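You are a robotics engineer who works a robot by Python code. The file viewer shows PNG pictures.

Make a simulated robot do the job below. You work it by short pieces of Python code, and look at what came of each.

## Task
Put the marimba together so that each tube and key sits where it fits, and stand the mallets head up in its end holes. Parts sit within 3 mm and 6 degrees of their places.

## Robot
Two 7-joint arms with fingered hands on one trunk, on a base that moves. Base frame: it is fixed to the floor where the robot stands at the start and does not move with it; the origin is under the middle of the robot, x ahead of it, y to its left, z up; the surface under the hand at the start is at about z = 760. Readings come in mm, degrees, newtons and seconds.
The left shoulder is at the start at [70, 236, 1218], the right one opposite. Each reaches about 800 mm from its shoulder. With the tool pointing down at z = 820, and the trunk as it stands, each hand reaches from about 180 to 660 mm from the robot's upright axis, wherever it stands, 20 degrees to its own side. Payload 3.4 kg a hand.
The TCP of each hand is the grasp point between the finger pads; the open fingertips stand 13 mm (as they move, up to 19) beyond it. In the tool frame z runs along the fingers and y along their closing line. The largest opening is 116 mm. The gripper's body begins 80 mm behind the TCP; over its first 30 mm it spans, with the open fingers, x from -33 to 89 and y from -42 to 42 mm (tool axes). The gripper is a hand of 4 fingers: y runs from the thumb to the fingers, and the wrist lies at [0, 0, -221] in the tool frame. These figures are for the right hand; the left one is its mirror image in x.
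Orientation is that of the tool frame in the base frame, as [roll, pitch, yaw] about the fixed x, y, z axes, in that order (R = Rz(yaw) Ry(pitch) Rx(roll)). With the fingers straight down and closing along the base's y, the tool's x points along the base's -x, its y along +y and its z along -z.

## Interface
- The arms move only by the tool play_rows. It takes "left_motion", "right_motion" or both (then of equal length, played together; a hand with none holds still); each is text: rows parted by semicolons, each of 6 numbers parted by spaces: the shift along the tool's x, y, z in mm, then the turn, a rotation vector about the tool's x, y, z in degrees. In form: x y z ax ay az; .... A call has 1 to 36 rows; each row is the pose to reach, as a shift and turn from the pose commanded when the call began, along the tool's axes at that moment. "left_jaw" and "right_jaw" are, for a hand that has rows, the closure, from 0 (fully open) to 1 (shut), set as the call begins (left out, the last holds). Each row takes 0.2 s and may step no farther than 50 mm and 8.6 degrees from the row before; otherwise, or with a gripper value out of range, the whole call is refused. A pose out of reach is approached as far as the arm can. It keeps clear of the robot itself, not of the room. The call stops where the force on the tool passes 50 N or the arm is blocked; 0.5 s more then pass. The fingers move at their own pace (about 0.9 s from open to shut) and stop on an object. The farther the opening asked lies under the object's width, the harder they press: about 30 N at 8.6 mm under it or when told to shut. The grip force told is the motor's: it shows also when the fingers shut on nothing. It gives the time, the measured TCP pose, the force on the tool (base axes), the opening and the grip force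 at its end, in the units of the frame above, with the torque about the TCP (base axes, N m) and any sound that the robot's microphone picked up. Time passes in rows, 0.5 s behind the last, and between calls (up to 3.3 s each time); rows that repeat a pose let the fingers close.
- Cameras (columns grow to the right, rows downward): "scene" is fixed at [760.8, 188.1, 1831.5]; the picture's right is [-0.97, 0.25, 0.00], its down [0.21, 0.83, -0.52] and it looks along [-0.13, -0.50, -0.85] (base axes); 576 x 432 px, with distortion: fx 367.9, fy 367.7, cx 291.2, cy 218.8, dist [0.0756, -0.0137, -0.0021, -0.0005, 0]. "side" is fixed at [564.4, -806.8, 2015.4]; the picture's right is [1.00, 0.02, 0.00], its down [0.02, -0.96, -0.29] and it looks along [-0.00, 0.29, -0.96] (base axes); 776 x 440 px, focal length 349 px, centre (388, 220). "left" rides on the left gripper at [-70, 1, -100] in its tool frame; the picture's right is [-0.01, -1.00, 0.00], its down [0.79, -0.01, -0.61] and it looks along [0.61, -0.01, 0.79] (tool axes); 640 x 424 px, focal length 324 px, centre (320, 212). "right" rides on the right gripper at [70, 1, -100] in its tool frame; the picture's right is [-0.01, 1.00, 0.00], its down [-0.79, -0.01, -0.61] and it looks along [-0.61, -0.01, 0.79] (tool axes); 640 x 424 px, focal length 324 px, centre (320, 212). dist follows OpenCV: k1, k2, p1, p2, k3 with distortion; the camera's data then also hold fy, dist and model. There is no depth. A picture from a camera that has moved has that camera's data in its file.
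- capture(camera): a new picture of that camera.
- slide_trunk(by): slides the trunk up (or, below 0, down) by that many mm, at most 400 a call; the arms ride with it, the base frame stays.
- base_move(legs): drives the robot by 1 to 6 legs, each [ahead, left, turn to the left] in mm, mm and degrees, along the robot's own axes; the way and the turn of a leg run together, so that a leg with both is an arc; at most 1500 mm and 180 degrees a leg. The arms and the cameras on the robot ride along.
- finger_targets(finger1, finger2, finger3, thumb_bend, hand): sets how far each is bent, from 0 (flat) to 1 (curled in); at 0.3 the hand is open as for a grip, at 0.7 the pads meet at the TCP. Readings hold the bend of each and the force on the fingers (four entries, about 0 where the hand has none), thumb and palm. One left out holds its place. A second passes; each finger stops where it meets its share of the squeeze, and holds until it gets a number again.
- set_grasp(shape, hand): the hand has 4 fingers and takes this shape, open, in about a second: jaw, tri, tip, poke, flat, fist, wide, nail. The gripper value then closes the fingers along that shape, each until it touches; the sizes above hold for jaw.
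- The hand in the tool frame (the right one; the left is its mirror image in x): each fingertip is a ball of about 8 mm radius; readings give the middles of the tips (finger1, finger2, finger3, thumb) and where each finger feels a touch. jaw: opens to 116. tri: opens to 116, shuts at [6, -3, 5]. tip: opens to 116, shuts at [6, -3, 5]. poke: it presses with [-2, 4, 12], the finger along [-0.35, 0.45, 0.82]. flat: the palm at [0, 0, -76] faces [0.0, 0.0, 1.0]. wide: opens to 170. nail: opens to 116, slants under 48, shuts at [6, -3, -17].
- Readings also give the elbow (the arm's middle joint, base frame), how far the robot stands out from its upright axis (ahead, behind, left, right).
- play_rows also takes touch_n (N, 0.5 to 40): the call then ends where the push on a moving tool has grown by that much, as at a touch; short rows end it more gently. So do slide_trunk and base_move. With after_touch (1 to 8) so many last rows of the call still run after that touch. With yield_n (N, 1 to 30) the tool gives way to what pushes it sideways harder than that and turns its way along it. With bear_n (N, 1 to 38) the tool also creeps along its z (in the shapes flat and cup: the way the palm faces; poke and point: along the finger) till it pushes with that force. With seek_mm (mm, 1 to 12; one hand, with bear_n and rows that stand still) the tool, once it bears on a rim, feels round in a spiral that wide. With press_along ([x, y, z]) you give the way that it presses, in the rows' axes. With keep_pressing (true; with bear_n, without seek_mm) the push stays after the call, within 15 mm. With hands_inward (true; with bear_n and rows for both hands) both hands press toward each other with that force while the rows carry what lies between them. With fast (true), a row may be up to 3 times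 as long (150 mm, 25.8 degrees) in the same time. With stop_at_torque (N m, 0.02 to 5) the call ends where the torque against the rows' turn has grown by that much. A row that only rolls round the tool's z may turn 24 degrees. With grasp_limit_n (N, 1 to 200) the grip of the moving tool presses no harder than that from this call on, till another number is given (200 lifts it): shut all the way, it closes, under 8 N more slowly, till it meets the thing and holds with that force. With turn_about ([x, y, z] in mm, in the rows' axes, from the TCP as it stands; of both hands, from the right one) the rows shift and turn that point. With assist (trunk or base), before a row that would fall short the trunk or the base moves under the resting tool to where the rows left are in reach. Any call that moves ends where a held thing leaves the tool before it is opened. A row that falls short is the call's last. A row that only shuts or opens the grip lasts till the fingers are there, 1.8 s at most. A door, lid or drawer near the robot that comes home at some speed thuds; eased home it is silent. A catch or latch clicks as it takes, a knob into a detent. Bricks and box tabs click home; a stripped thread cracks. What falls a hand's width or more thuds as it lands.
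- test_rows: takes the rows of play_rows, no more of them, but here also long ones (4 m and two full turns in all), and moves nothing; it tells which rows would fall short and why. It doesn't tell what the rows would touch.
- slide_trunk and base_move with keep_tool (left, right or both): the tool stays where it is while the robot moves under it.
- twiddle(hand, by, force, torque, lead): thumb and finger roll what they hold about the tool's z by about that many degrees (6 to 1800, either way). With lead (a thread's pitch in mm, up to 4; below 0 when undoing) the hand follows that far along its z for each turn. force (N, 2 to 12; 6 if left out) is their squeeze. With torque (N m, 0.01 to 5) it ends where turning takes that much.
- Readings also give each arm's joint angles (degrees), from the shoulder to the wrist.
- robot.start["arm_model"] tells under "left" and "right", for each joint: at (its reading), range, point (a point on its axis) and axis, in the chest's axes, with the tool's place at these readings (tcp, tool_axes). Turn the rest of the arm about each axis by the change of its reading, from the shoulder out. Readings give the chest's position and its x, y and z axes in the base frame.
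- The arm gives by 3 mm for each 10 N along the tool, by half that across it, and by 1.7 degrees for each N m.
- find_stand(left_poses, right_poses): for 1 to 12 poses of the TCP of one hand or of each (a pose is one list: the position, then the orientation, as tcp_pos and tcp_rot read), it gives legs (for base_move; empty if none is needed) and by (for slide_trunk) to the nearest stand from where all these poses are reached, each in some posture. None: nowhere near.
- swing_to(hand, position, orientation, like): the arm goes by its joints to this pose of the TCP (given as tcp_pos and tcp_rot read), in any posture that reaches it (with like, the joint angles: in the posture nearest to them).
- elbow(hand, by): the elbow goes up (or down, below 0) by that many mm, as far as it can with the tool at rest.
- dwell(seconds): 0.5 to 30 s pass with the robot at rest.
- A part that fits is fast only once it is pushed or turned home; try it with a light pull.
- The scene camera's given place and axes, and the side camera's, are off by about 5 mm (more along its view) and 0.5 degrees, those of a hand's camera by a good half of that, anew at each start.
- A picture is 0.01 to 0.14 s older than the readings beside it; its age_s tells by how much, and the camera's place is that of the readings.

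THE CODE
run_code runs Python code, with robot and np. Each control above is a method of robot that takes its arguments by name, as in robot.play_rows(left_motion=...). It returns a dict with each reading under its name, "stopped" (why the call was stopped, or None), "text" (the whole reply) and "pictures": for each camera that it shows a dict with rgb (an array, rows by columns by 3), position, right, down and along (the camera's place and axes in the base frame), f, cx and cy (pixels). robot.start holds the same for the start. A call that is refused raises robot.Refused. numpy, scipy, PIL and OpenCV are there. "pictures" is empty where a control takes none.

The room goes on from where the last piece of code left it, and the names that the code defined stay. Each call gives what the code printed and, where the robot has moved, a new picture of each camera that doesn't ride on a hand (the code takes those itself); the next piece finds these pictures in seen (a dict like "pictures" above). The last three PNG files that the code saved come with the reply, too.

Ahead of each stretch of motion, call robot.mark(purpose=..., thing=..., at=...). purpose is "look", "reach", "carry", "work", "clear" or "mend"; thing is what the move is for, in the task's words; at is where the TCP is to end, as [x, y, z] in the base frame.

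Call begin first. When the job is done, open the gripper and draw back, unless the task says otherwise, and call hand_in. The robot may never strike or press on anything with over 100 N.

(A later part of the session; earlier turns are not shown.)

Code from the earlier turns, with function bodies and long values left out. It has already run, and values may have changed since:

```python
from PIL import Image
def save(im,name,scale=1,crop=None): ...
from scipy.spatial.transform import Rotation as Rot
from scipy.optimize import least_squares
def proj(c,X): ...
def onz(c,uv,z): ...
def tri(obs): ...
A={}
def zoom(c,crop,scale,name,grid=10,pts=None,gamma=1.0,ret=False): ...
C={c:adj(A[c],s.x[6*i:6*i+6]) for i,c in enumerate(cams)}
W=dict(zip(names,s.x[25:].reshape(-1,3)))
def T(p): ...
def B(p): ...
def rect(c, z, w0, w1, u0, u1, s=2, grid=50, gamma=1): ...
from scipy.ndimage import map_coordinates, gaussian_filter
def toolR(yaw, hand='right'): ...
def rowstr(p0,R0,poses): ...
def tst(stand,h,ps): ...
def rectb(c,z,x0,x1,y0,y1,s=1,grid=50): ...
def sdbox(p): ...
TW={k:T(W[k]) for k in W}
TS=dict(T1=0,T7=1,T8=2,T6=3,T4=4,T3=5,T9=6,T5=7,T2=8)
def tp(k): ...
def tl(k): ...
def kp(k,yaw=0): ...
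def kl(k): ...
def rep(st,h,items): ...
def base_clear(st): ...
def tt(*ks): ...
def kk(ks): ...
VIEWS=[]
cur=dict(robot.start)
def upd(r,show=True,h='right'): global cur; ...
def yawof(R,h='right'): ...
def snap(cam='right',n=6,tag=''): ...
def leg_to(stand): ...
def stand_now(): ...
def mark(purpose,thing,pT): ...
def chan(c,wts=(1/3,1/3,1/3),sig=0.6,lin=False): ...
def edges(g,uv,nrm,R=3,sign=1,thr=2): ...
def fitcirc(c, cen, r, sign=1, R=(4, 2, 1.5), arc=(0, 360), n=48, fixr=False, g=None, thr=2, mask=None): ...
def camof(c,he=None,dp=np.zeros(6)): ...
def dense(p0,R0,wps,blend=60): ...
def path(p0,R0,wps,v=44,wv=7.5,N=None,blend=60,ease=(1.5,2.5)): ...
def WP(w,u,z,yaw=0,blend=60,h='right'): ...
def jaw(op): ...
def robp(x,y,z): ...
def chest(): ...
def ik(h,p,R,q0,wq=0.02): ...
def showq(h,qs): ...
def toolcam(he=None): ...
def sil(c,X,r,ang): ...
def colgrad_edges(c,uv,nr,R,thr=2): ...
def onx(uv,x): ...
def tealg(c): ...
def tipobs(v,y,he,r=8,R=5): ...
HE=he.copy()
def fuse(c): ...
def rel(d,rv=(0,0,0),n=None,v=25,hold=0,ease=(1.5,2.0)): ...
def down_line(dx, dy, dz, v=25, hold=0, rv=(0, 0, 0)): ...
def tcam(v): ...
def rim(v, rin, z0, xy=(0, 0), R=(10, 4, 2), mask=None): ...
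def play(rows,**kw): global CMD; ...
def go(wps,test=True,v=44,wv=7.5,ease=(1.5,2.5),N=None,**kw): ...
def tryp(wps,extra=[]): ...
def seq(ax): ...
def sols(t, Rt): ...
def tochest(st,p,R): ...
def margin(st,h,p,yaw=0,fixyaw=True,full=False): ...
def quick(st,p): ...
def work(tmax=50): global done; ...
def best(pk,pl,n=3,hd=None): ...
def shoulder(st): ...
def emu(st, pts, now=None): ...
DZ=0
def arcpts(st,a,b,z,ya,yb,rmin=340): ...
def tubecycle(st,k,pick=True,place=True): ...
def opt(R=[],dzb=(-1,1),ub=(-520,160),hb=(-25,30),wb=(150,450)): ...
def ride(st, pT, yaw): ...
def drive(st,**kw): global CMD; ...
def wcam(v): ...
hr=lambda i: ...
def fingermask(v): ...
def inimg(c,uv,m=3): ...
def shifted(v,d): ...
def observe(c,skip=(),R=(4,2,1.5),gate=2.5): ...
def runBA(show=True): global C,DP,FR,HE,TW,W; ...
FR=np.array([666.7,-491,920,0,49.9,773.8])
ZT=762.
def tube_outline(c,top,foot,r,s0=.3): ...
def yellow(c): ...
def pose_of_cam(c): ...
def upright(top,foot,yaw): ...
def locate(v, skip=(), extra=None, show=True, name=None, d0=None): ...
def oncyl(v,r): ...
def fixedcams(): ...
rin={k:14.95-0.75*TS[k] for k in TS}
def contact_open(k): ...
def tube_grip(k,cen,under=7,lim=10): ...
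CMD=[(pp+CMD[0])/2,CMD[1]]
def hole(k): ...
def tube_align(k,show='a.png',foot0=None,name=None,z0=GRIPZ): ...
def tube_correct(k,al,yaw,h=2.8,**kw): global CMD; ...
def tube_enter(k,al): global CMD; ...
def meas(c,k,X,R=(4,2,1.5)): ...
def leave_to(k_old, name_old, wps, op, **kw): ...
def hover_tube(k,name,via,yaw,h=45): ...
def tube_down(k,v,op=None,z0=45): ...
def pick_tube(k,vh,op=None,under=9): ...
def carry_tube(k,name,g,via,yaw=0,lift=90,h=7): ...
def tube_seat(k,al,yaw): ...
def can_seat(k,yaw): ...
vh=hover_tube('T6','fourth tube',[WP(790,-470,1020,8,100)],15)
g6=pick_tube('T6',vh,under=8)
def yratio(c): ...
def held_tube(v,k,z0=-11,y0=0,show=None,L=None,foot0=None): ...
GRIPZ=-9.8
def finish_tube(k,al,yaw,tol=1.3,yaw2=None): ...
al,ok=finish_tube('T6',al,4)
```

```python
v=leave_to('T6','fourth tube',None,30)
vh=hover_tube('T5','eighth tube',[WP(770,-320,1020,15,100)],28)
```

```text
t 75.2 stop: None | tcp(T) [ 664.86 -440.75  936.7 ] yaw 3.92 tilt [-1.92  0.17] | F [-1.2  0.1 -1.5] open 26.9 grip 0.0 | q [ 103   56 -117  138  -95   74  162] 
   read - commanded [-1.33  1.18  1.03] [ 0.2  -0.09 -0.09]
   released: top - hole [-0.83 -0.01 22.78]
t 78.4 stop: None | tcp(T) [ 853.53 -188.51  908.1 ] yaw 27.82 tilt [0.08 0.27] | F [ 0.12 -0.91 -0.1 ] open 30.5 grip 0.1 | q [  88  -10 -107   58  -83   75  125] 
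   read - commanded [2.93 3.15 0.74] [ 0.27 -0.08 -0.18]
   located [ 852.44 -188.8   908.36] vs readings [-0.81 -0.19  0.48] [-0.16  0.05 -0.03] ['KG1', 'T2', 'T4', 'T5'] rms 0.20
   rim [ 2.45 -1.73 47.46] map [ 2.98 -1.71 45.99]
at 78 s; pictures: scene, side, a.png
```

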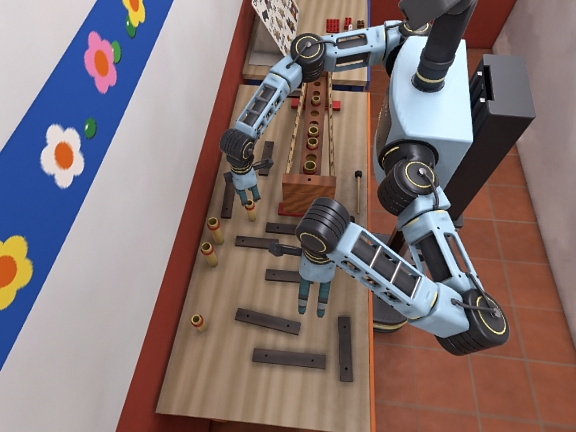

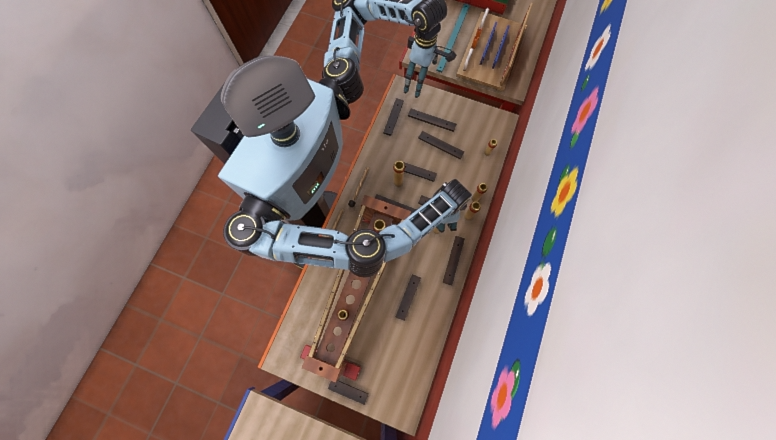

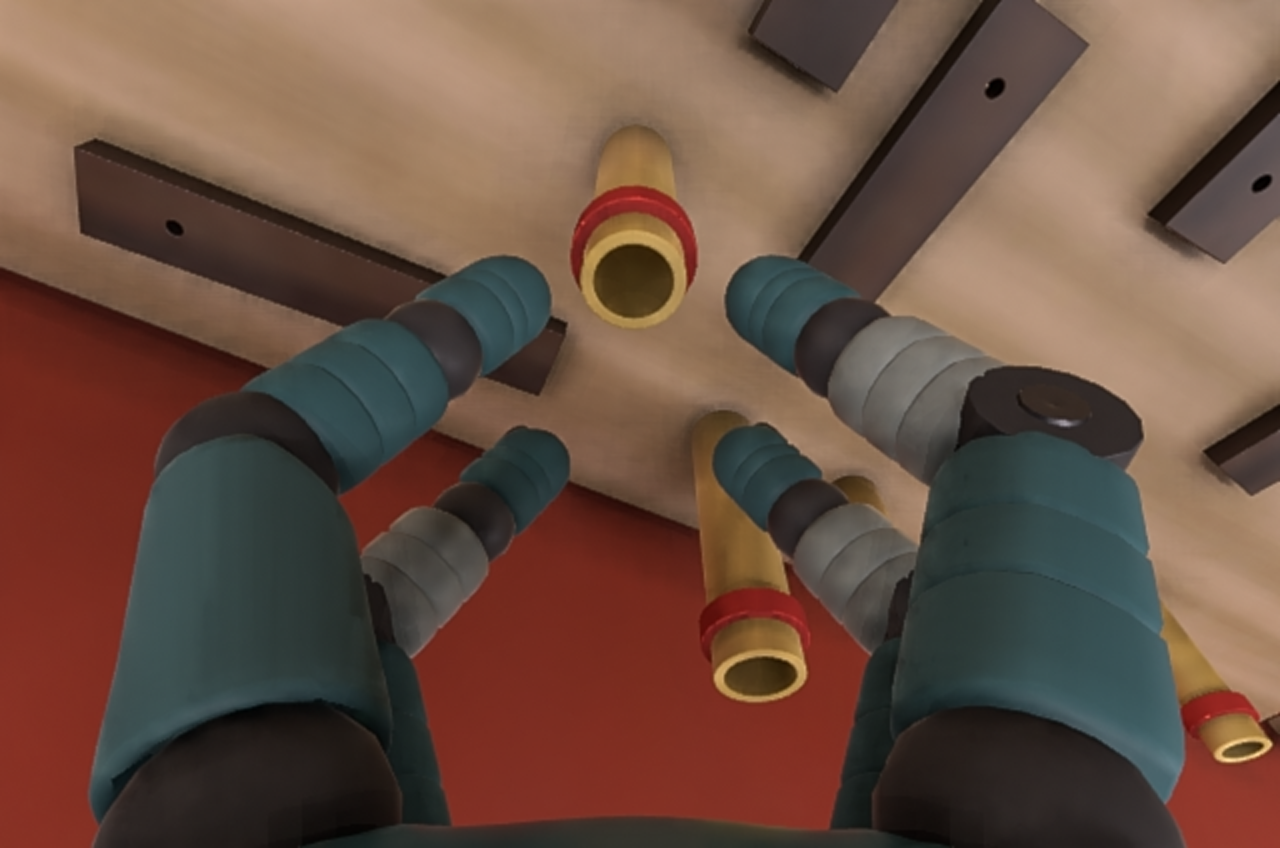

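```python
def tube_down(k,v,op=None,z0=45):
    cen=rim(v,rin[k],z0)[0]; cmdv=CMD[1].T@(W[k]-CMD[0])
    cen=np.r_[.7*cen[:2]+.3*np.clip(cmdv[:2],cen[:2]-3,cen[:2]+3),.6*cen[2]+.4*cmdv[2]]
    Pp=path(np.zeros(3),np.eye(3),[(np.array([cen[0],cen[1],(cen[2]-GRIPZ)*.45]),np.eye(3),15),(np.array([cen[0],cen[1],cen[2]-GRIPZ]),np.eye(3))],v=22,ease=(1.2,3))
    r=play(rowstr(np.zeros(3),np.eye(3),Pp),**({} if op is None else dict(right_jaw=jaw(op))))
    v=snap(tag='at '+k); cen=rim(v,rin[k],GRIPZ,R=(8,3,2))[0]; print('   rim in tool',cen); return v,cen
def held_ok(): return min(cur['right_finger forces'][i] for i in (0,1,2,4))>3
g5=pick_tube('T5',vh,under=9)
if g5 is not None and held_ok():
    al=carry_tube('T5','eighth tube',g5,[(800,-400,10,100),(740,-640,0,60)],0,lift=130)
```

```text
t 79.8 stop: None | tcp(T) [ 850.16 -192.16  852.7 ] yaw 27.82 tilt [0.08 0.27] | F [-0.29  0.21  0.  ] open 30.5 grip 0.1 | q [  82  -12 -110   53  -85   70  123] 
   read - commanded [0.51 1.37 1.62] [ 0.27 -0.08 -0.18]
   rim in tool [-0.93  0.49 -9.19]
t 80.8 stop: None | tcp(T) [ 850.26 -192.45  852.6 ] yaw 27.82 tilt [0.17 0.32] | F [-0.64 -0.87  0.1 ] open 10.3 grip 10.5 | q [  82  -12 -110   53  -85   70  123] 
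   read - commanded [0.61 1.09 1.52] [ 0.32 -0.17 -0.18]
    15.721443851123801 [11.1, 9.4, 11.0, 0.0, 8.3, 0.0] [[19.3, 9.6, 3.1], [-19.7, 9.2, 2.7], [-19.3, -11.4, 2.6], [19.8, -9.9, 3.6]] [[13.9, 5.8, 2.8], [-13.3, 7.2, 2.9], [-13.7, -8.4, 3.4], [14.7, -8.1, 2.7]]
   top [  0.34  -1.56 -10.66] foot [-0.44  1.01 89.71] r 12.87 n 29 (arc 15) res 0.08
t 85.8 stop: None | tcp(T) [ 665.99 -638.35 1014.9 ] yaw 0.02 tilt [-0.4 -1.3] | F [ 0.4   0.36 -1.1 ] open 10.6 grip 10.0 | q [ 109   97 -103  133  -89   96  122] 
   read - commanded [ 0.28  2.5  -0.71] [ 0.16 -0.04  0.02]
   top [ -0.24  -1.53 -10.62] foot [-0.46 -0.14 89.74] r 13.07 n 28 (arc 14) res 0.06
   located [ 666.   -638.44 1015.06] vs readings [ 0.02  0.04 -0.28] [-0.01 -0.03 -0.07] ['KG2', 'E2', 'H5', 'H6', 'H9'] rms 0.40
   foot - hole [0.45 1.56 6.43] top - hole [  0.86   2.41 106.8 ]
    [11.1, 9.8, 11.7, 0.1, 10.0, 0.0]
at 86 s; pictures: scene, side, a.png
```

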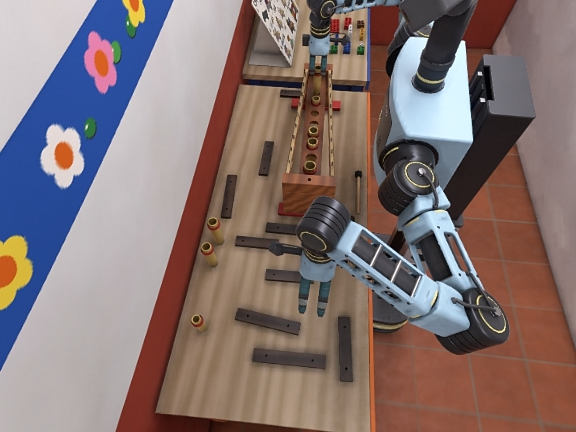

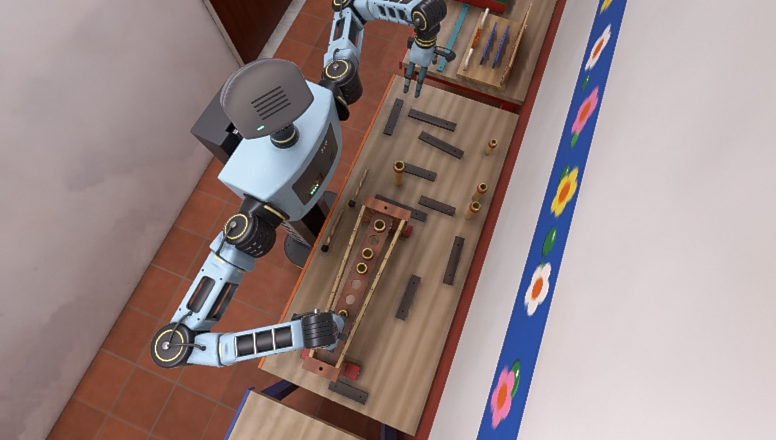

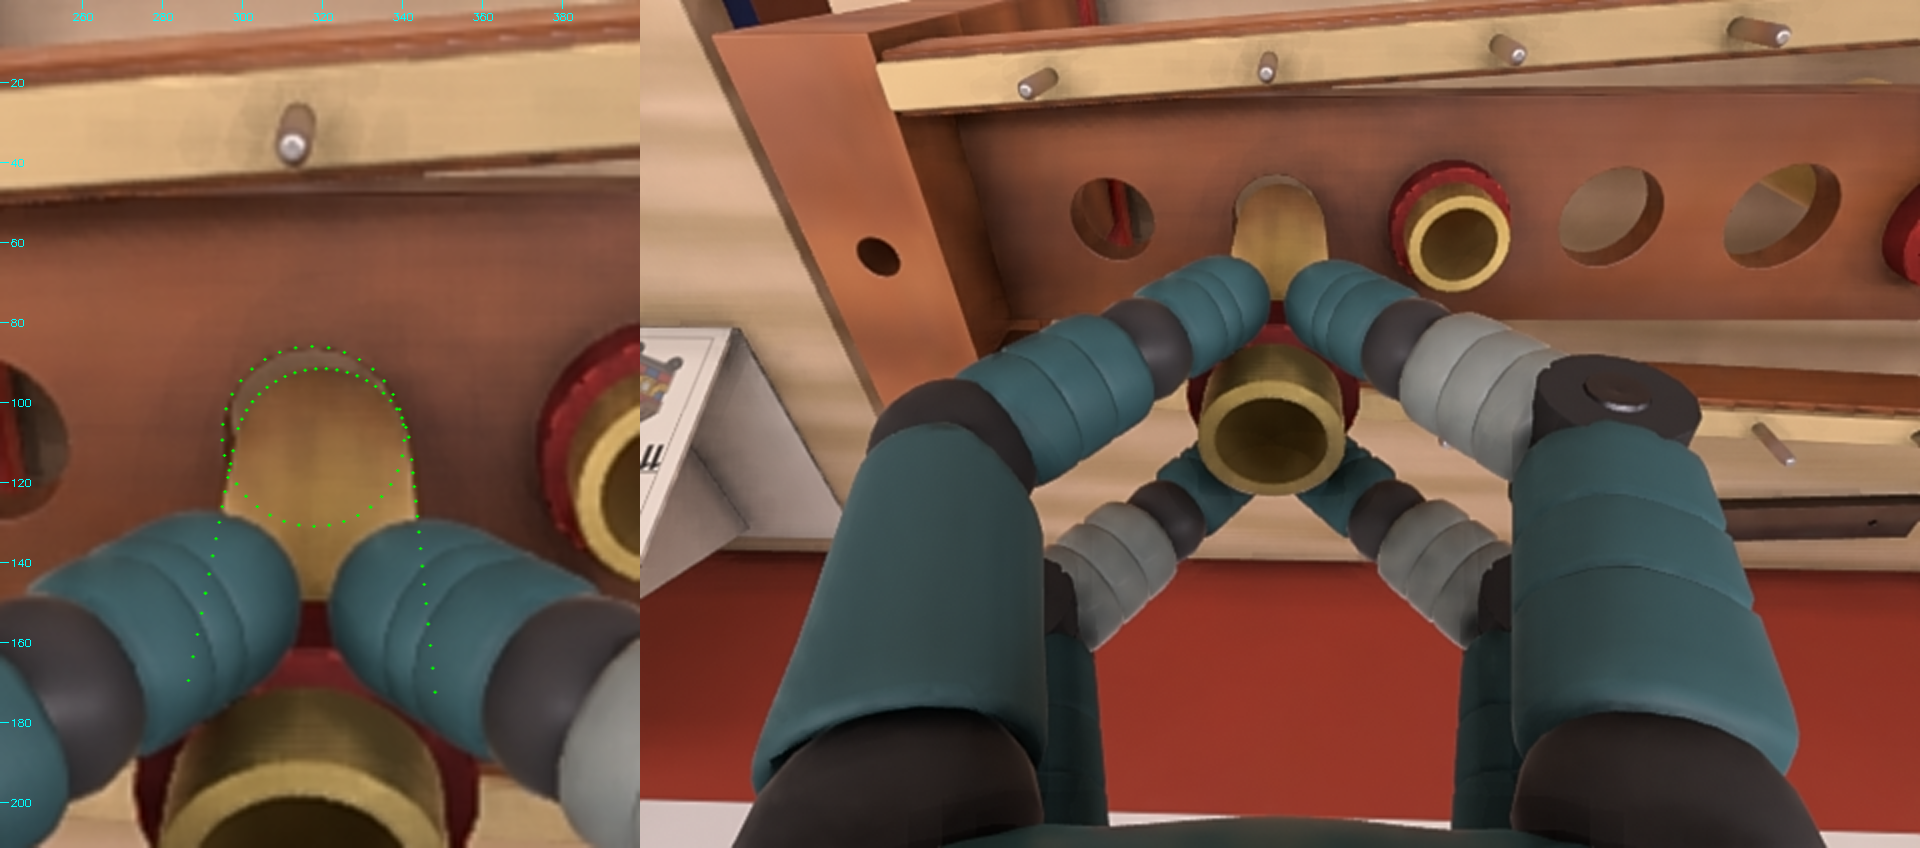

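```python
locate(al['v'],skip=['H8'],name='v15',show=False)
al,ok=finish_tube('T5',al,0)
```

```text
t 86.6 stop: None | tcp(T) [ 666.   -641.64 1013.  ] yaw 0.02 tilt [ 0.  -0.8] | F [ 0.22 -0.03 -0.2 ] open 10.6 grip 10.3 | q [ 108   98 -104  133  -89   95  121] 
   read - commanded [ 0.81 -0.88  1.56] [-0.01 -0.13  0.02]
   top [ -0.21  -1.51 -10.66] foot [-0.48 -0.03 89.71] r 13.03 n 28 (arc 15) res 0.07
   located [ 665.32 -641.71 1011.37] vs readings [-0.64  0.25 -0.59] [ 0.03 -0.04 -0.07] ['KG2', 'E2', 'H5', 'H6', 'H9'] rms 0.40
   foot - hole [ 0.41 -0.78  2.76] top - hole [  0.08  -0.93 103.14]
    (5, 'every row is in reach')
t 87.9 stop: None | tcp(T) [ 663.77 -641.06 1000.4 ] yaw 0.02 tilt [ 0.  -0.8] | F [0.69 0.46 0.6 ] open 10.6 grip 10.6 | q [ 107   99 -105  134  -91   94  120] 
   read - commanded [-1.15 -0.12  0.79] [-0.04  0.03  0.02]
   top in tool [  0.22  -1.58 -11.04] was [ -0.21  -1.51 -10.66]
t 89.4 stop: None | tcp(T) [ 664.12 -641.14  935.9 ] yaw 0.02 tilt [-0.1 -0.8] | F [1.   0.47 0.7 ] open 10.6 grip 10.0 | q [  99   97 -111  132 -100   82  121] 
   read - commanded [-1.08 -0.35  1.21] [ 0.05 -0.06  0.02]
   located [ 664.66 -642.39  934.76] vs readings [ 0.55 -0.7  -0.73] [ 0.35  0.19 -0.04] ['KH2', 'E2', 'H6'] rms 0.36
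   seated: top [  0.08  -1.56 -11.  ] [-0.81 -1.73 26.86]
at 89 s; pictures: scene, side, a.png, b.png, c.png
```

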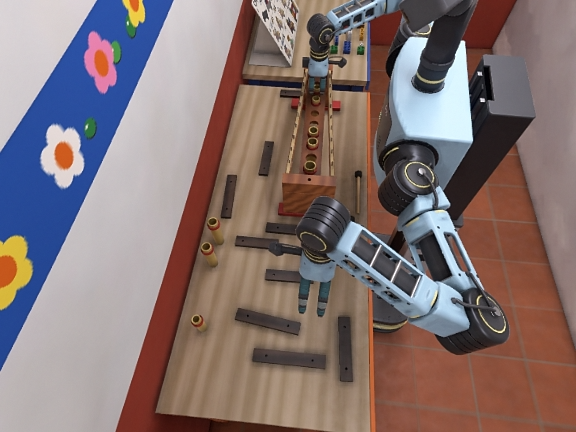

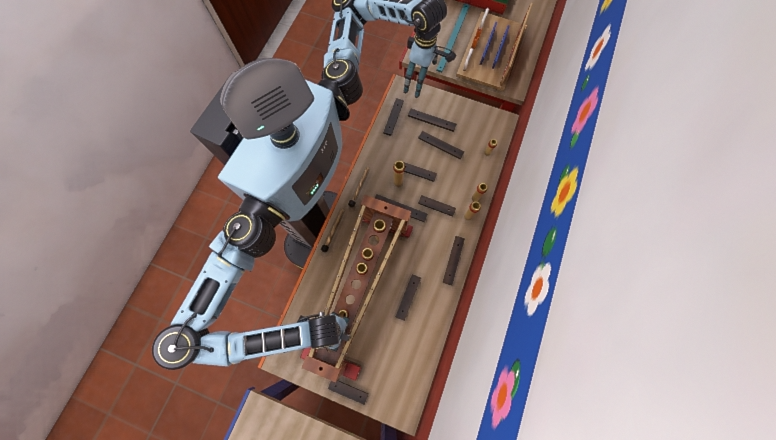

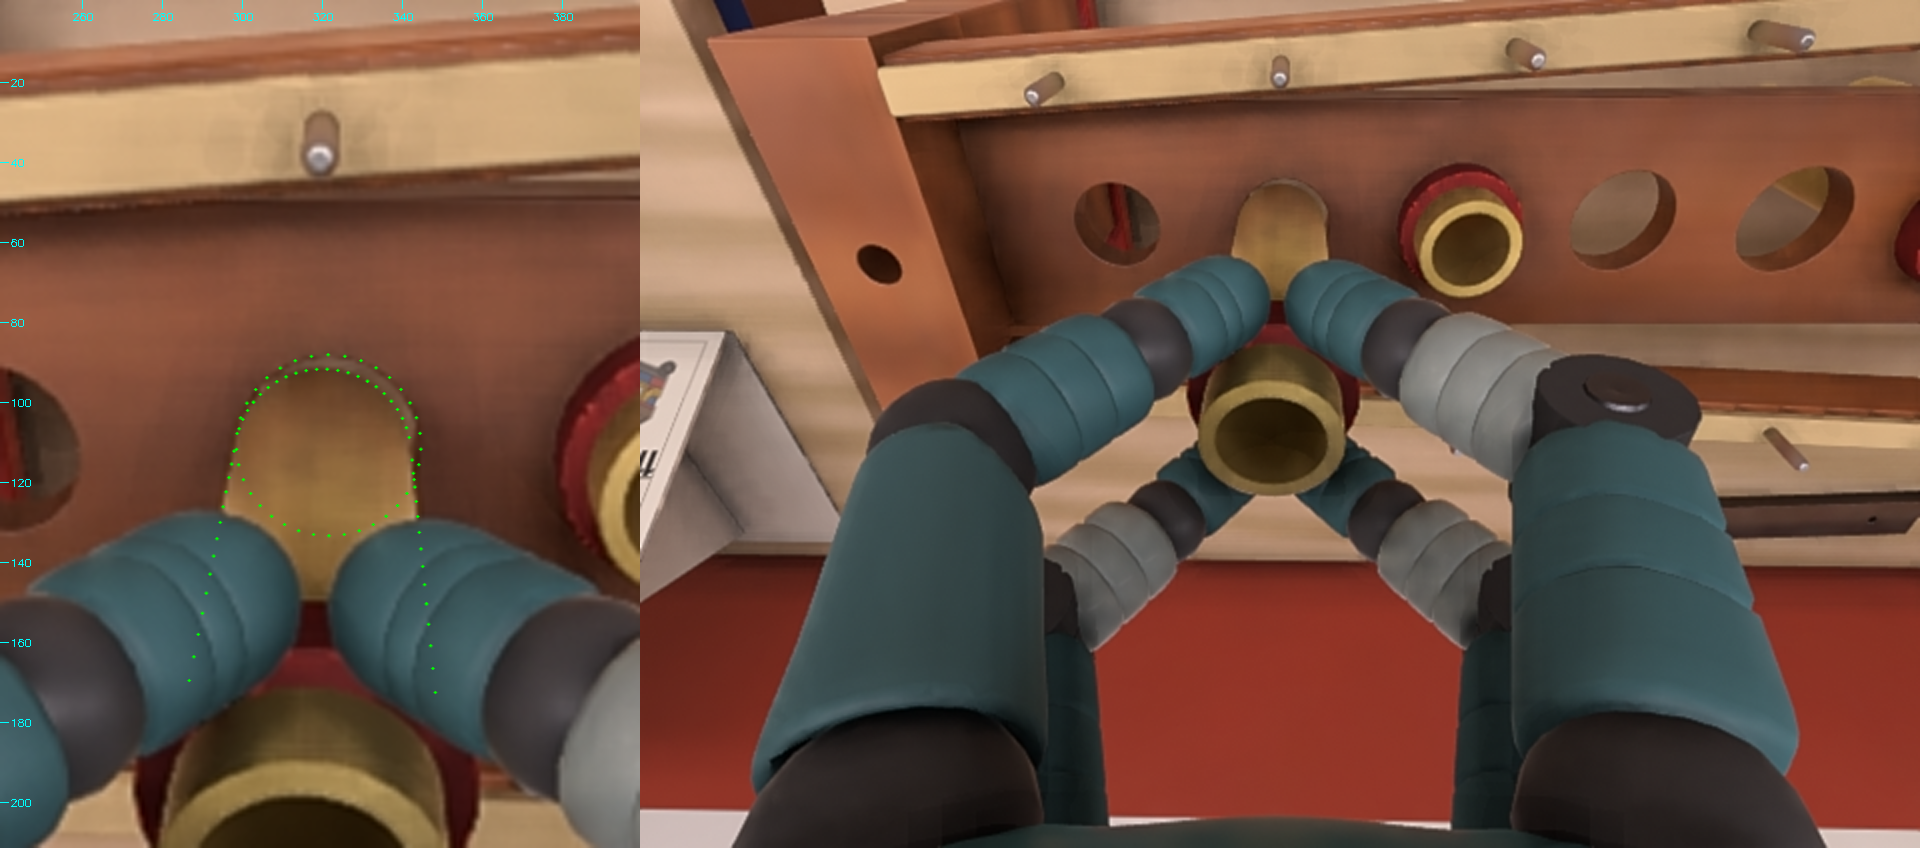

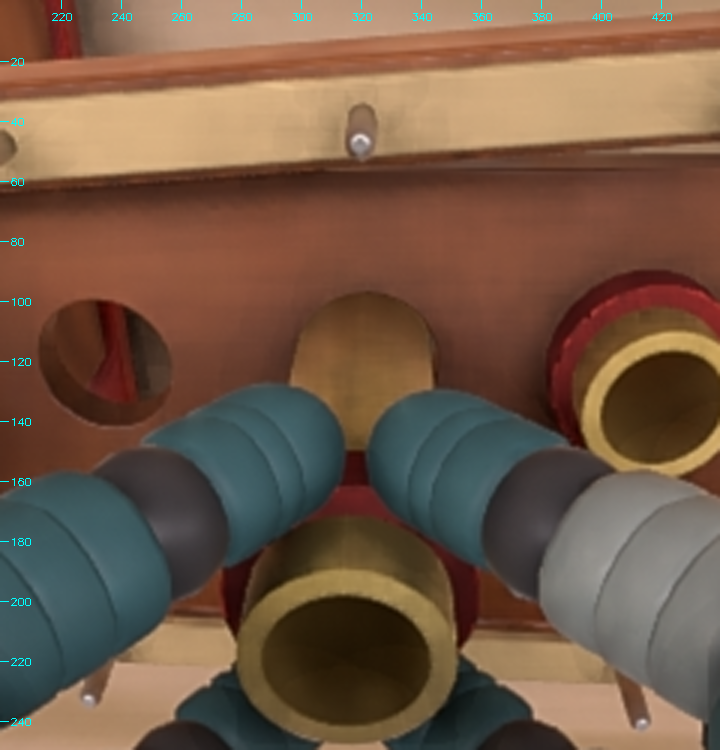

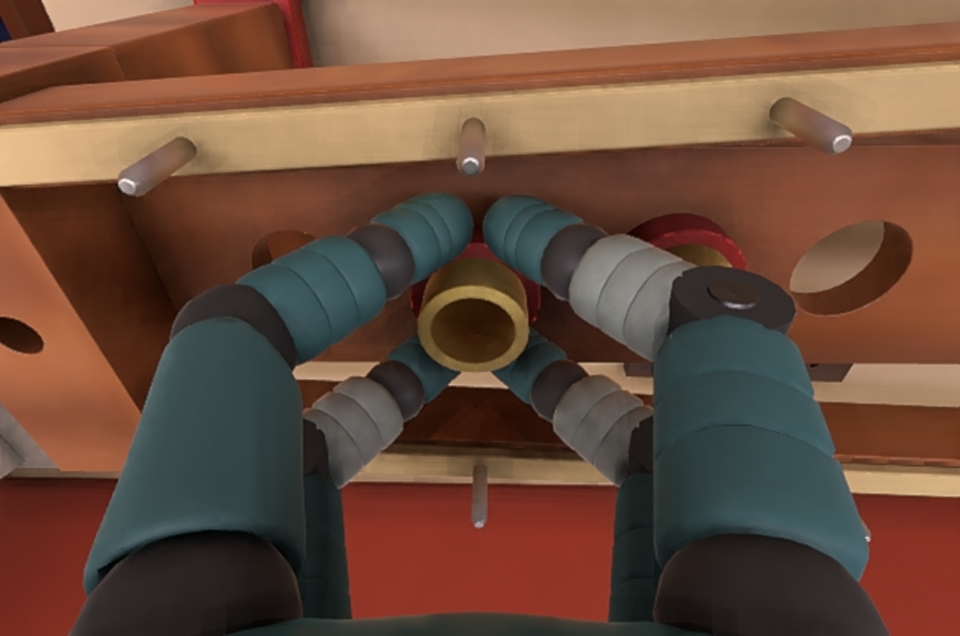

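```python
runBA(show=False); print(FR,HE,TW['E1'],TW['E2'])
p=T(CMD[0]); sn=stand_now()
def emu2(st,pre,pts):
    # pre: poses at the present stand (table axes); pts: poses after the drive to st
    now=np.r_[stand_now(),DZ]; Rd=Rot.from_euler('z',now[2]-st[2],degrees=True).as_matrix(); out=[(B(a[:3]),toolR(a[3])) for a in pre]
    for w,u,z,yaw in pts:
        q=Rd@(np.array([w-st[0],u-st[1],z-st[3]]))+[now[0],now[1],now[3]]; out.append((B(q),toolR(yaw+now[2]-st[2])))
    try: t=robot.test_rows(right_motion=rowstr(CMD[0],CMD[1],out))['text'].split('\n')[0]
    except robot.Refused as e: return str(e)
    return 'ok' if 'every row' in t else t[29:].split('; another')[0].split('; with assist')[0].split('; the last')[0].split('; no clear')[0].replace(' (1 is at the shoulder)','')
ZT=762.
for st in [(400,30,15,0),(410,40,15,0),(420,50,12,0),(400,40,18,0)]:
    print(st,round(base_clear(st)),shoulder(st))
    for ks in [('T4','T3'),('T3','T2'),('T2','T4')]:
        print('  ',ks,emu2(st,[(p[0],p[1],1005,0)],tubecycle(st,ks[0])+[(*(shoulder(st)+[300,-120]),1020,0)]+tubecycle(st,ks[1])))
```

```text
[ 665.31 -492.16  919.18    0.04   49.98  771.85] [ 1.05  0.29  2.28  0.13 -0.24  0.1 ] [ 665.31 -234.22  947.36] [ 665.59 -750.3   947.04]
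(400, 30, 15, 0) 54 [ 525.28 -178.69]
   ('T4', 'T3') ok
   ('T3', 'T2') ok
   ('T2', 'T4') ok
(410, 40, 15, 0) 45 [ 535.28 -168.69]
   ('T4', 'T3') ok
   ('T3', 'T2') ok
   ('T2', 'T4') row 17 (row 17: joint 2 at its end; short by 66.0 mm and 0.0 degrees
(420, 50, 12, 0) 39 [ 534.19 -164.96]
   ('T4', 'T3') ok
   ('T3', 'T2') ok
   ('T2', 'T4') ok
(400, 40, 18, 0) 40 [ 536.03 -161.84]
   ('T4', 'T3') row 8, 9 (row 8: joint 2, 6 at its end; short by 88.0 mm and 0.0 degrees
   ('T3', 'T2') ok
   ('T2', 'T4') row 17, 18 (row 17: joint 2, 6 at its end; short by 95.0 mm and 0.0 degrees
at 89 s; pictures: scene, side
```

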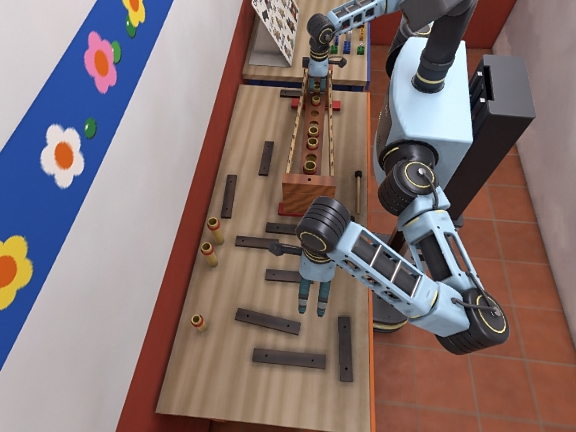

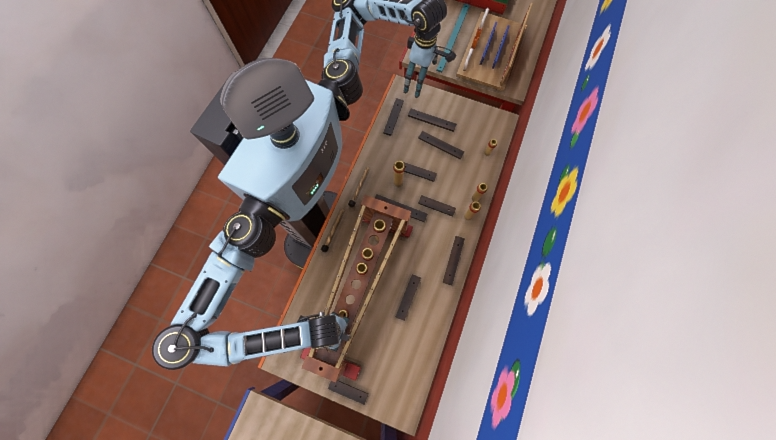

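```python
stC=(414,42,11,0); print(base_clear(stC))
for ks in [('T4','T3'),('T3','T2')]: print(ks,emu2(stC,[(p[0],p[1],1005,0)],tubecycle(stC,ks[0])+[(*(shoulder(stC)+[300,-120]),1020,0)]+tubecycle(stC,ks[1])))
v=leave_to('T5','eighth tube',None,30)
q,y=ride(stC,(905,-115,1005),12); print(q,y)
p=T(CMD[0]); mark('reach','fifth tube',TW['T4'])
r=go([WP(p[0],p[1],1012,0,50),WP(*q,y)])
if r is not None:
    drive(stC); v=snap(tag='stand C'); save(v['rgb'],'a.png',2); pp,RR,cc=locate(v,name='v16'); CMD=[pp,RR]
```

```text
48.88479626403114
('T4', 'T3') ok
('T3', 'T2') ok
t 90.5 stop: None | tcp(T) [ 662.04 -641.57  935.1 ] yaw 0.02 tilt [-0.1 -0.8] | F [ 0.38 -0.18  1.  ] open 30.5 grip 0.0 | q [  99   98 -111  132 -100   82  121] 
   read - commanded [-3.17 -0.78 -0.59] [ 0.05 -0.06  0.02]
   released: top - hole [ 0.01 -0.84 21.74]
[ 800.1  -541.68 1005.  ] -3.78453128528864
t 92.5 stop: None | tcp(T) [ 798.81 -540.93 1006.6 ] yaw -3.58 tilt [-0.31 -0.18] | F [ 0.24 -0.66  0.3 ] open 29.8 grip 0.1 | q [ 105   60 -105  110  -84   86  137] 
   read - commanded [-1.29  0.76  1.6 ] [-0.18  0.31  0.2 ]
t 95.0 stop: None | tcp(T) [ 905.82 -129.3  1006.7 ] yaw 11.82 tilt [-0.04 -0.31] | F [-0.76  0.05  0.1 ] open 29.8 grip 0.2 | q [ 105   60 -105  110  -84   86  138] 
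stand [415.25  32.28  11.32]
   located [ 905.32 -129.13 1006.62] vs readings [-0.29 -0.02  0.36] [-0.09 -0.02 -0.05] ['KB1', 'KG1', 'KG2', 'T4'] rms 0.25
at 95 s; pictures: scene, side, a.png
```

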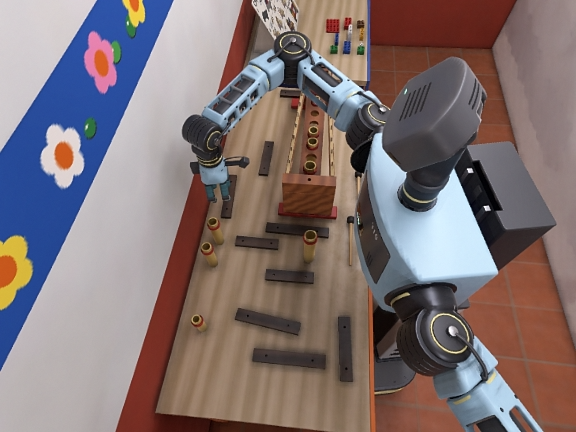

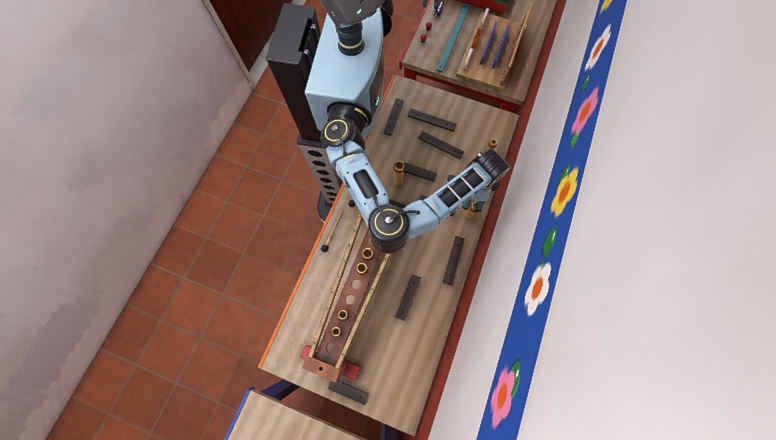

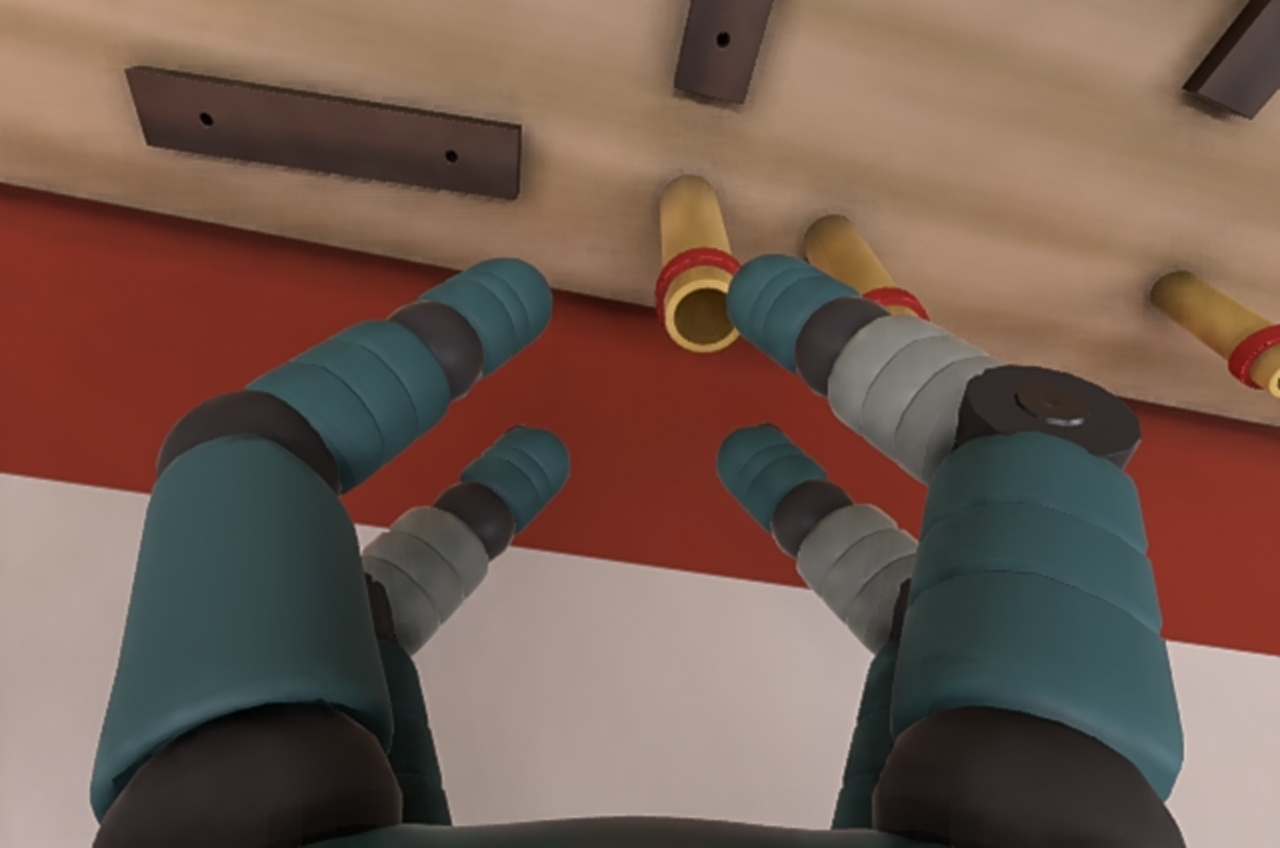

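```python
F=fixedcams()
for a,b in [((99.5,60.5),(590.5,110.5)),((63.5,156),(540.5,288)),((90,128.5),(549.5,243))]:
    X,e=tri([(C['scene'],a),(C['side'],b)]); print(T(X),e)
def blobc(c,uv,r,fn):
    x0,y0=int(uv[0]-r),int(uv[1]-r); w=c['rgb'][y0:y0+2*r,x0:x0+2*r].astype(float); m=fn(w); yy,xx=np.nonzero(m); return np.array([x0+xx.mean(),y0+yy.mean()])
org=lambda w:(w[...,0]>150)&(w[...,2]<70)&(w[...,1]<130)
for a,b in [((63.5,156),(539,290)),((63.5,156),(505,398)),((99.5,60.5),(505,398)),((99.5,60.5),(585,112))]:
    try:
        X,e=tri([(C['scene'],blobc(A['scene'],a,16,org)),(C['side'],blobc(A['side'],b,16,org))]); print('flower',T(X),e)
    except Exception as ex: print(ex)
pw=CMD[0]-221*CMD[1][:,2]; print('wrist',T(pw))
a=rect(F['side'],pw[2],780,1060,-280,20,3,20); b=rect(F['scene'],pw[2],780,1060,-280,20,3,20)
Image.fromarray(np.hstack([a,b])).save('a.png')
a=rect(F['side'],CMD[0][2]+115,780,1060,-280,20,3,20); b=rect(F['scene'],CMD[0][2]+115,780,1060,-280,20,3,20)
Image.fromarray(np.hstack([a,b])).save('b.png')
c=wcam(v); print('table far edge',T(onz(c,(20,95),762)),T(onz(c,(620,211),762)))
```

```text
[1020.62  -71.94 1440.66] [array([-3.73, -1.26]), array([-3.2 ,  0.56])]
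[1294.46 -258.91  952.73] [array([40.6 ,  0.85]), array([36.17, -4.07])]
[1176.12 -206.74 1125.24] [array([22.61,  3.  ]), array([20.66, -1.41])]
flower [1286.6  -260.35  957.54] [array([42.64,  0.54]), array([37.88, -4.55])]
flower [1431.31 -535.57  696.09] [array([ 59.12, -11.46]), array([ 59.11, -14.1 ])]
flower [1247.1  -586.32 1034.81] [array([39.55,  1.6 ]), array([46.42, -1.07])]
flower [1016.    -70.95 1435.82] [array([-1.13, -0.37]), array([-0.96,  0.17])]
wrist [ 905.96 -127.67 1227.61]
table far edge [1005.01 -431.82  762.  ] [1013.42  292.76  762.  ]
at 95 s; pictures: a.png, b.png
```

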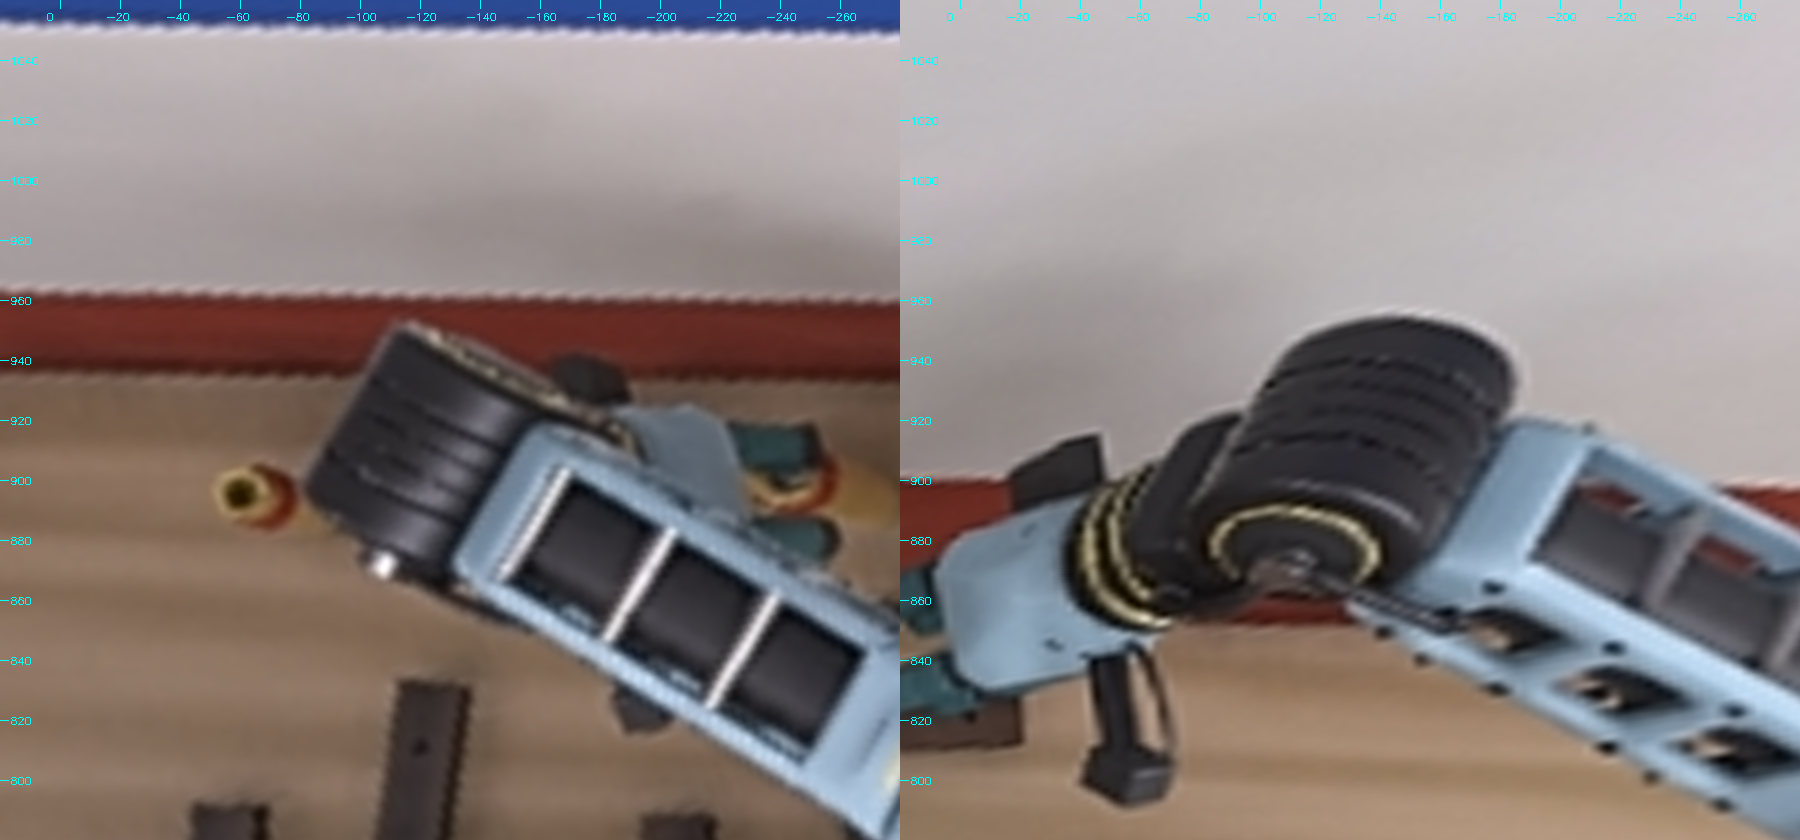

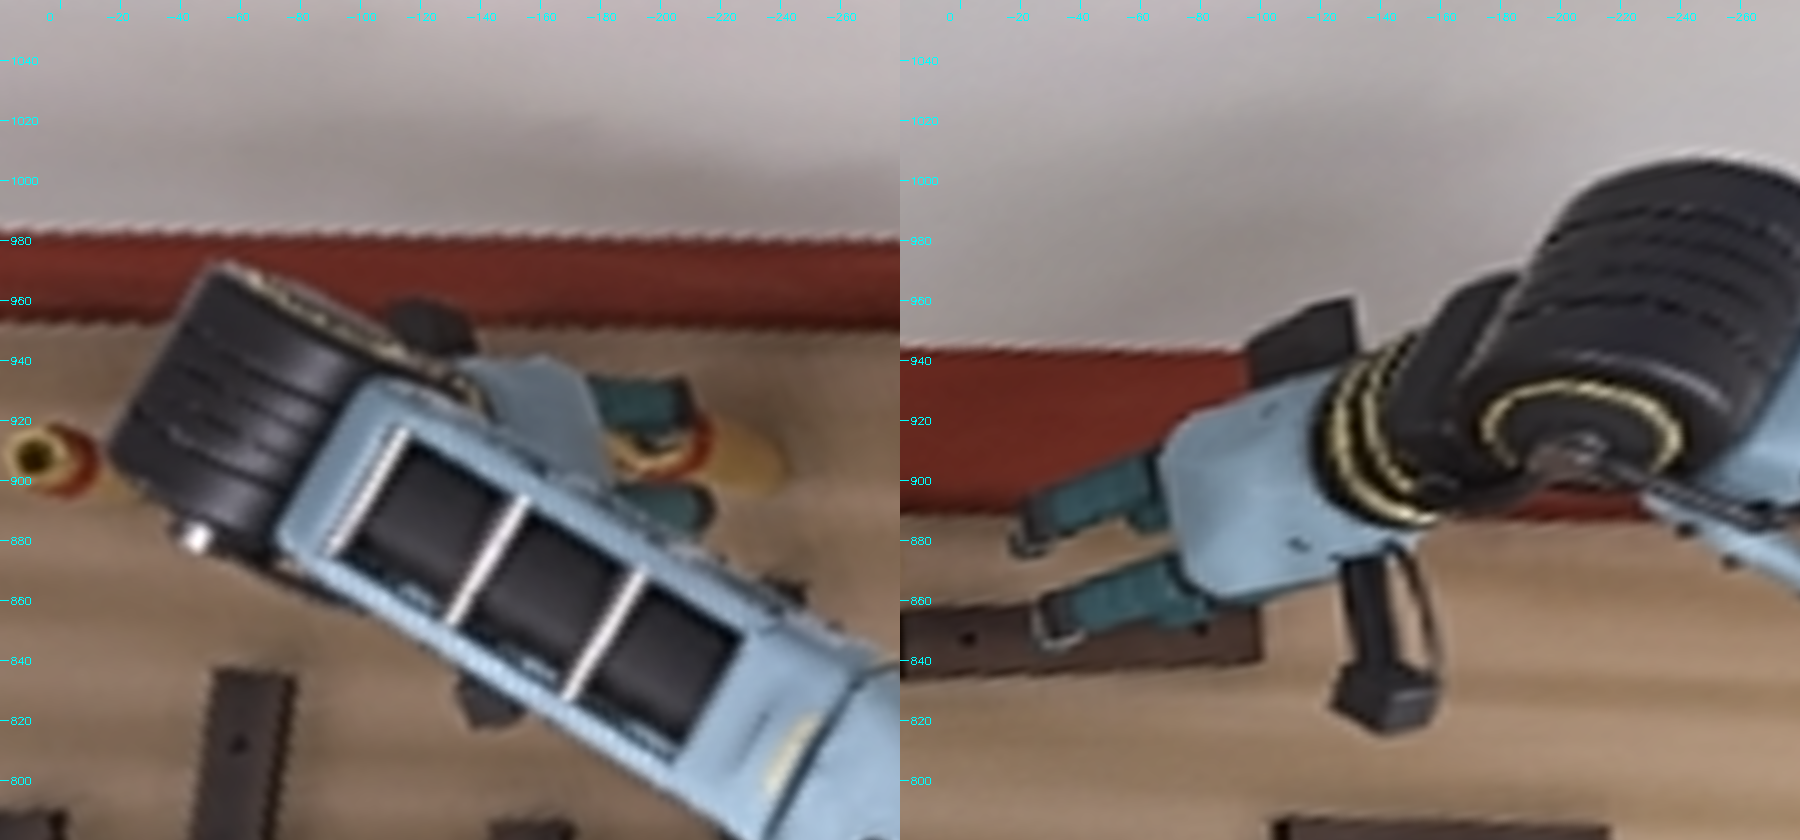

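```python
def level(v):
    a=v['tR'].T@np.array([0,0,-1.]); w=np.cross([0,0,1.],a); n=np.linalg.norm(w)
    return Rot.from_rotvec(w/max(n,1e-9)*np.arcsin(n)).as_matrix()   # level frame -> tool frame
def rim(v,rin_,z0,xy=(0,0),R=(10,4,2),mask=None):
    Lv=level(v); c=tcam(v)
    for k in('position','right','down','along'): c[k]=Lv.T@c[k]
    cen=Lv.T@np.array([xy[0],xy[1],z0])
    for it in range(3):
        f=fitcirc(c,cen,rin_,R=R if it==0 else (2,),mask=mask,thr=4); cen=c['position']+(f['cen']-c['position'])*rin_/f['r']
    return Lv@cen,f
def leanR(yaw,lean): return Rot.from_rotvec(B([0,-np.radians(lean),0])).as_matrix()@toolR(yaw)
print(T(leanR(20,2.5)[:,2]))
def hover_tube(k,name,via,yaw,h=45,lean=0,rise=True):
    q=TW[k]; p=T(CMD[0]); mark('reach',name,q); R=leanR(yaw,lean)
    r=go(([WP(p[0],p[1],1005,yawof(CMD[1]),45)] if rise else [])+via+[(B([q[0],q[1],max(q[2]+h+55,1000) if rise else q[2]+h+45]),R,50),(B([q[0],q[1],q[2]+h]),R)],ease=(1.5,3.5))
    if r is None: return None
    v=snap(tag='hover '+k); save(v['rgb'],'a.png',2); pp,RR,cc=locate(v); m=RR.T@(W[k]-pp); print('   rim',rim(v,rin[k],m[2],m[:2])[0],'map',m); return v
def tube_down(k,v,op=None,z0=45):
    cmdv=CMD[1].T@(W[k]-CMD[0]); cen=rim(v,rin[k],z0,cmdv[:2])[0]
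    cen=np.r_[.7*cen[:2]+.3*np.clip(cmdv[:2],cen[:2]-3,cen[:2]+3),.6*cen[2]+.4*cmdv[2]]
    dn=level(v)[:,2]; end=cen-dn*GRIPZ
    Pp=path(np.zeros(3),np.eye(3),[(end-dn*end[2]*.55,np.eye(3),15),(end,np.eye(3))],v=22,ease=(1.2,3))
    r=play(rowstr(np.zeros(3),np.eye(3),Pp),**({} if op is None else dict(right_jaw=jaw(op))))
    v=snap(tag='at '+k); cen=rim(v,rin[k],GRIPZ,R=(8,3,2))[0]; cen=level(v).T@cen; print('   rim in tool',cen); return v,cen
def pick_tube(k,vh,op=None,under=9):
    v,cen=tube_down(k,vh,op)
    if np.hypot(cen[0],cen[1])<3.5 and abs(cen[2]-GRIPZ)<4:
        v=tube_grip(k,cen,under); save(v['rgb'],'a.png',2)
        return held_tube(v,k,z0=GRIPZ-1.5,y0=0,foot0=level(v)[:2,2]*(TW[k][2]-ZT-10))
    save(v['rgb'],'a.png',2); print('NOT GRIPPED')
vh=hover_tube('T4','fifth tube',[],18,lean=2.5,rise=False)
if vh is not None: g4=pick_tube('T4',vh,op=36,under=9)
```

```text
[ 0.04  0.   -1.  ]
t 96.4 stop: None | tcp(T) [943.67 -99.17 934.7 ] yaw 18.22 tilt [ 2.34 -0.07] | F [ 0.01 -0.32  0.2 ] open 29.8 grip 0.0 | q [  96   50 -107   99  -91   76  132] 
   read - commanded [-0.09 -1.35  0.37] [-0.08  0.16  0.2 ]
   located [944.24 -98.75 934.1 ] vs readings [0.55 0.57 0.33] [ 0.01 -0.   -0.  ] ['T4'] rms 0.04
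   rim [ 1.24  1.63 46.04] map [ 1.86  1.65 44.72]
t 97.8 stop: None | tcp(T) [943.23 -97.63 878.5 ] yaw 18.22 tilt [ 2.34 -0.07] | F [-0.15 -0.48 -1.2 ] open 35.7 grip 0.0 | q [  89   48 -109   96  -95   70  132] 
   read - commanded [-0.79 -0.65 -0.39] [-0.08  0.16  0.2 ]
   rim in tool [-1.2  -0.43 -9.88]
t 99.2 stop: None | tcp(T) [943.45 -97.65 878.5 ] yaw 18.22 tilt [ 2.34 -0.07] | F [ 0.13 -0.06  0.  ] open 17.2 grip 10.5 | q [  89   48 -109   96  -95   70  132] 
   read - commanded [-0.57 -0.67 -0.39] [-0.08  0.16  0.2 ]
    22.366652186501753 [7.9, 8.9, 7.6, 0.0, 8.6, 0.0] [[17.7, 14.2, 3.6], [-18.7, 15.4, 4.3], [-18.9, -14.8, 3.5], [19.2, -14.0, 5.1]] [[14.4, 10.2, 3.5], [-15.1, 10.7, 4.6], [-14.7, -11.4, 2.6], [14.4, -10.6, 4.2]]
   top [ -0.52  -0.17 -11.14] foot [  2.42   0.06 116.19] r 15.12 n 36 (arc 15) res 0.13
at 99 s; pictures: scene, side, a.png
```

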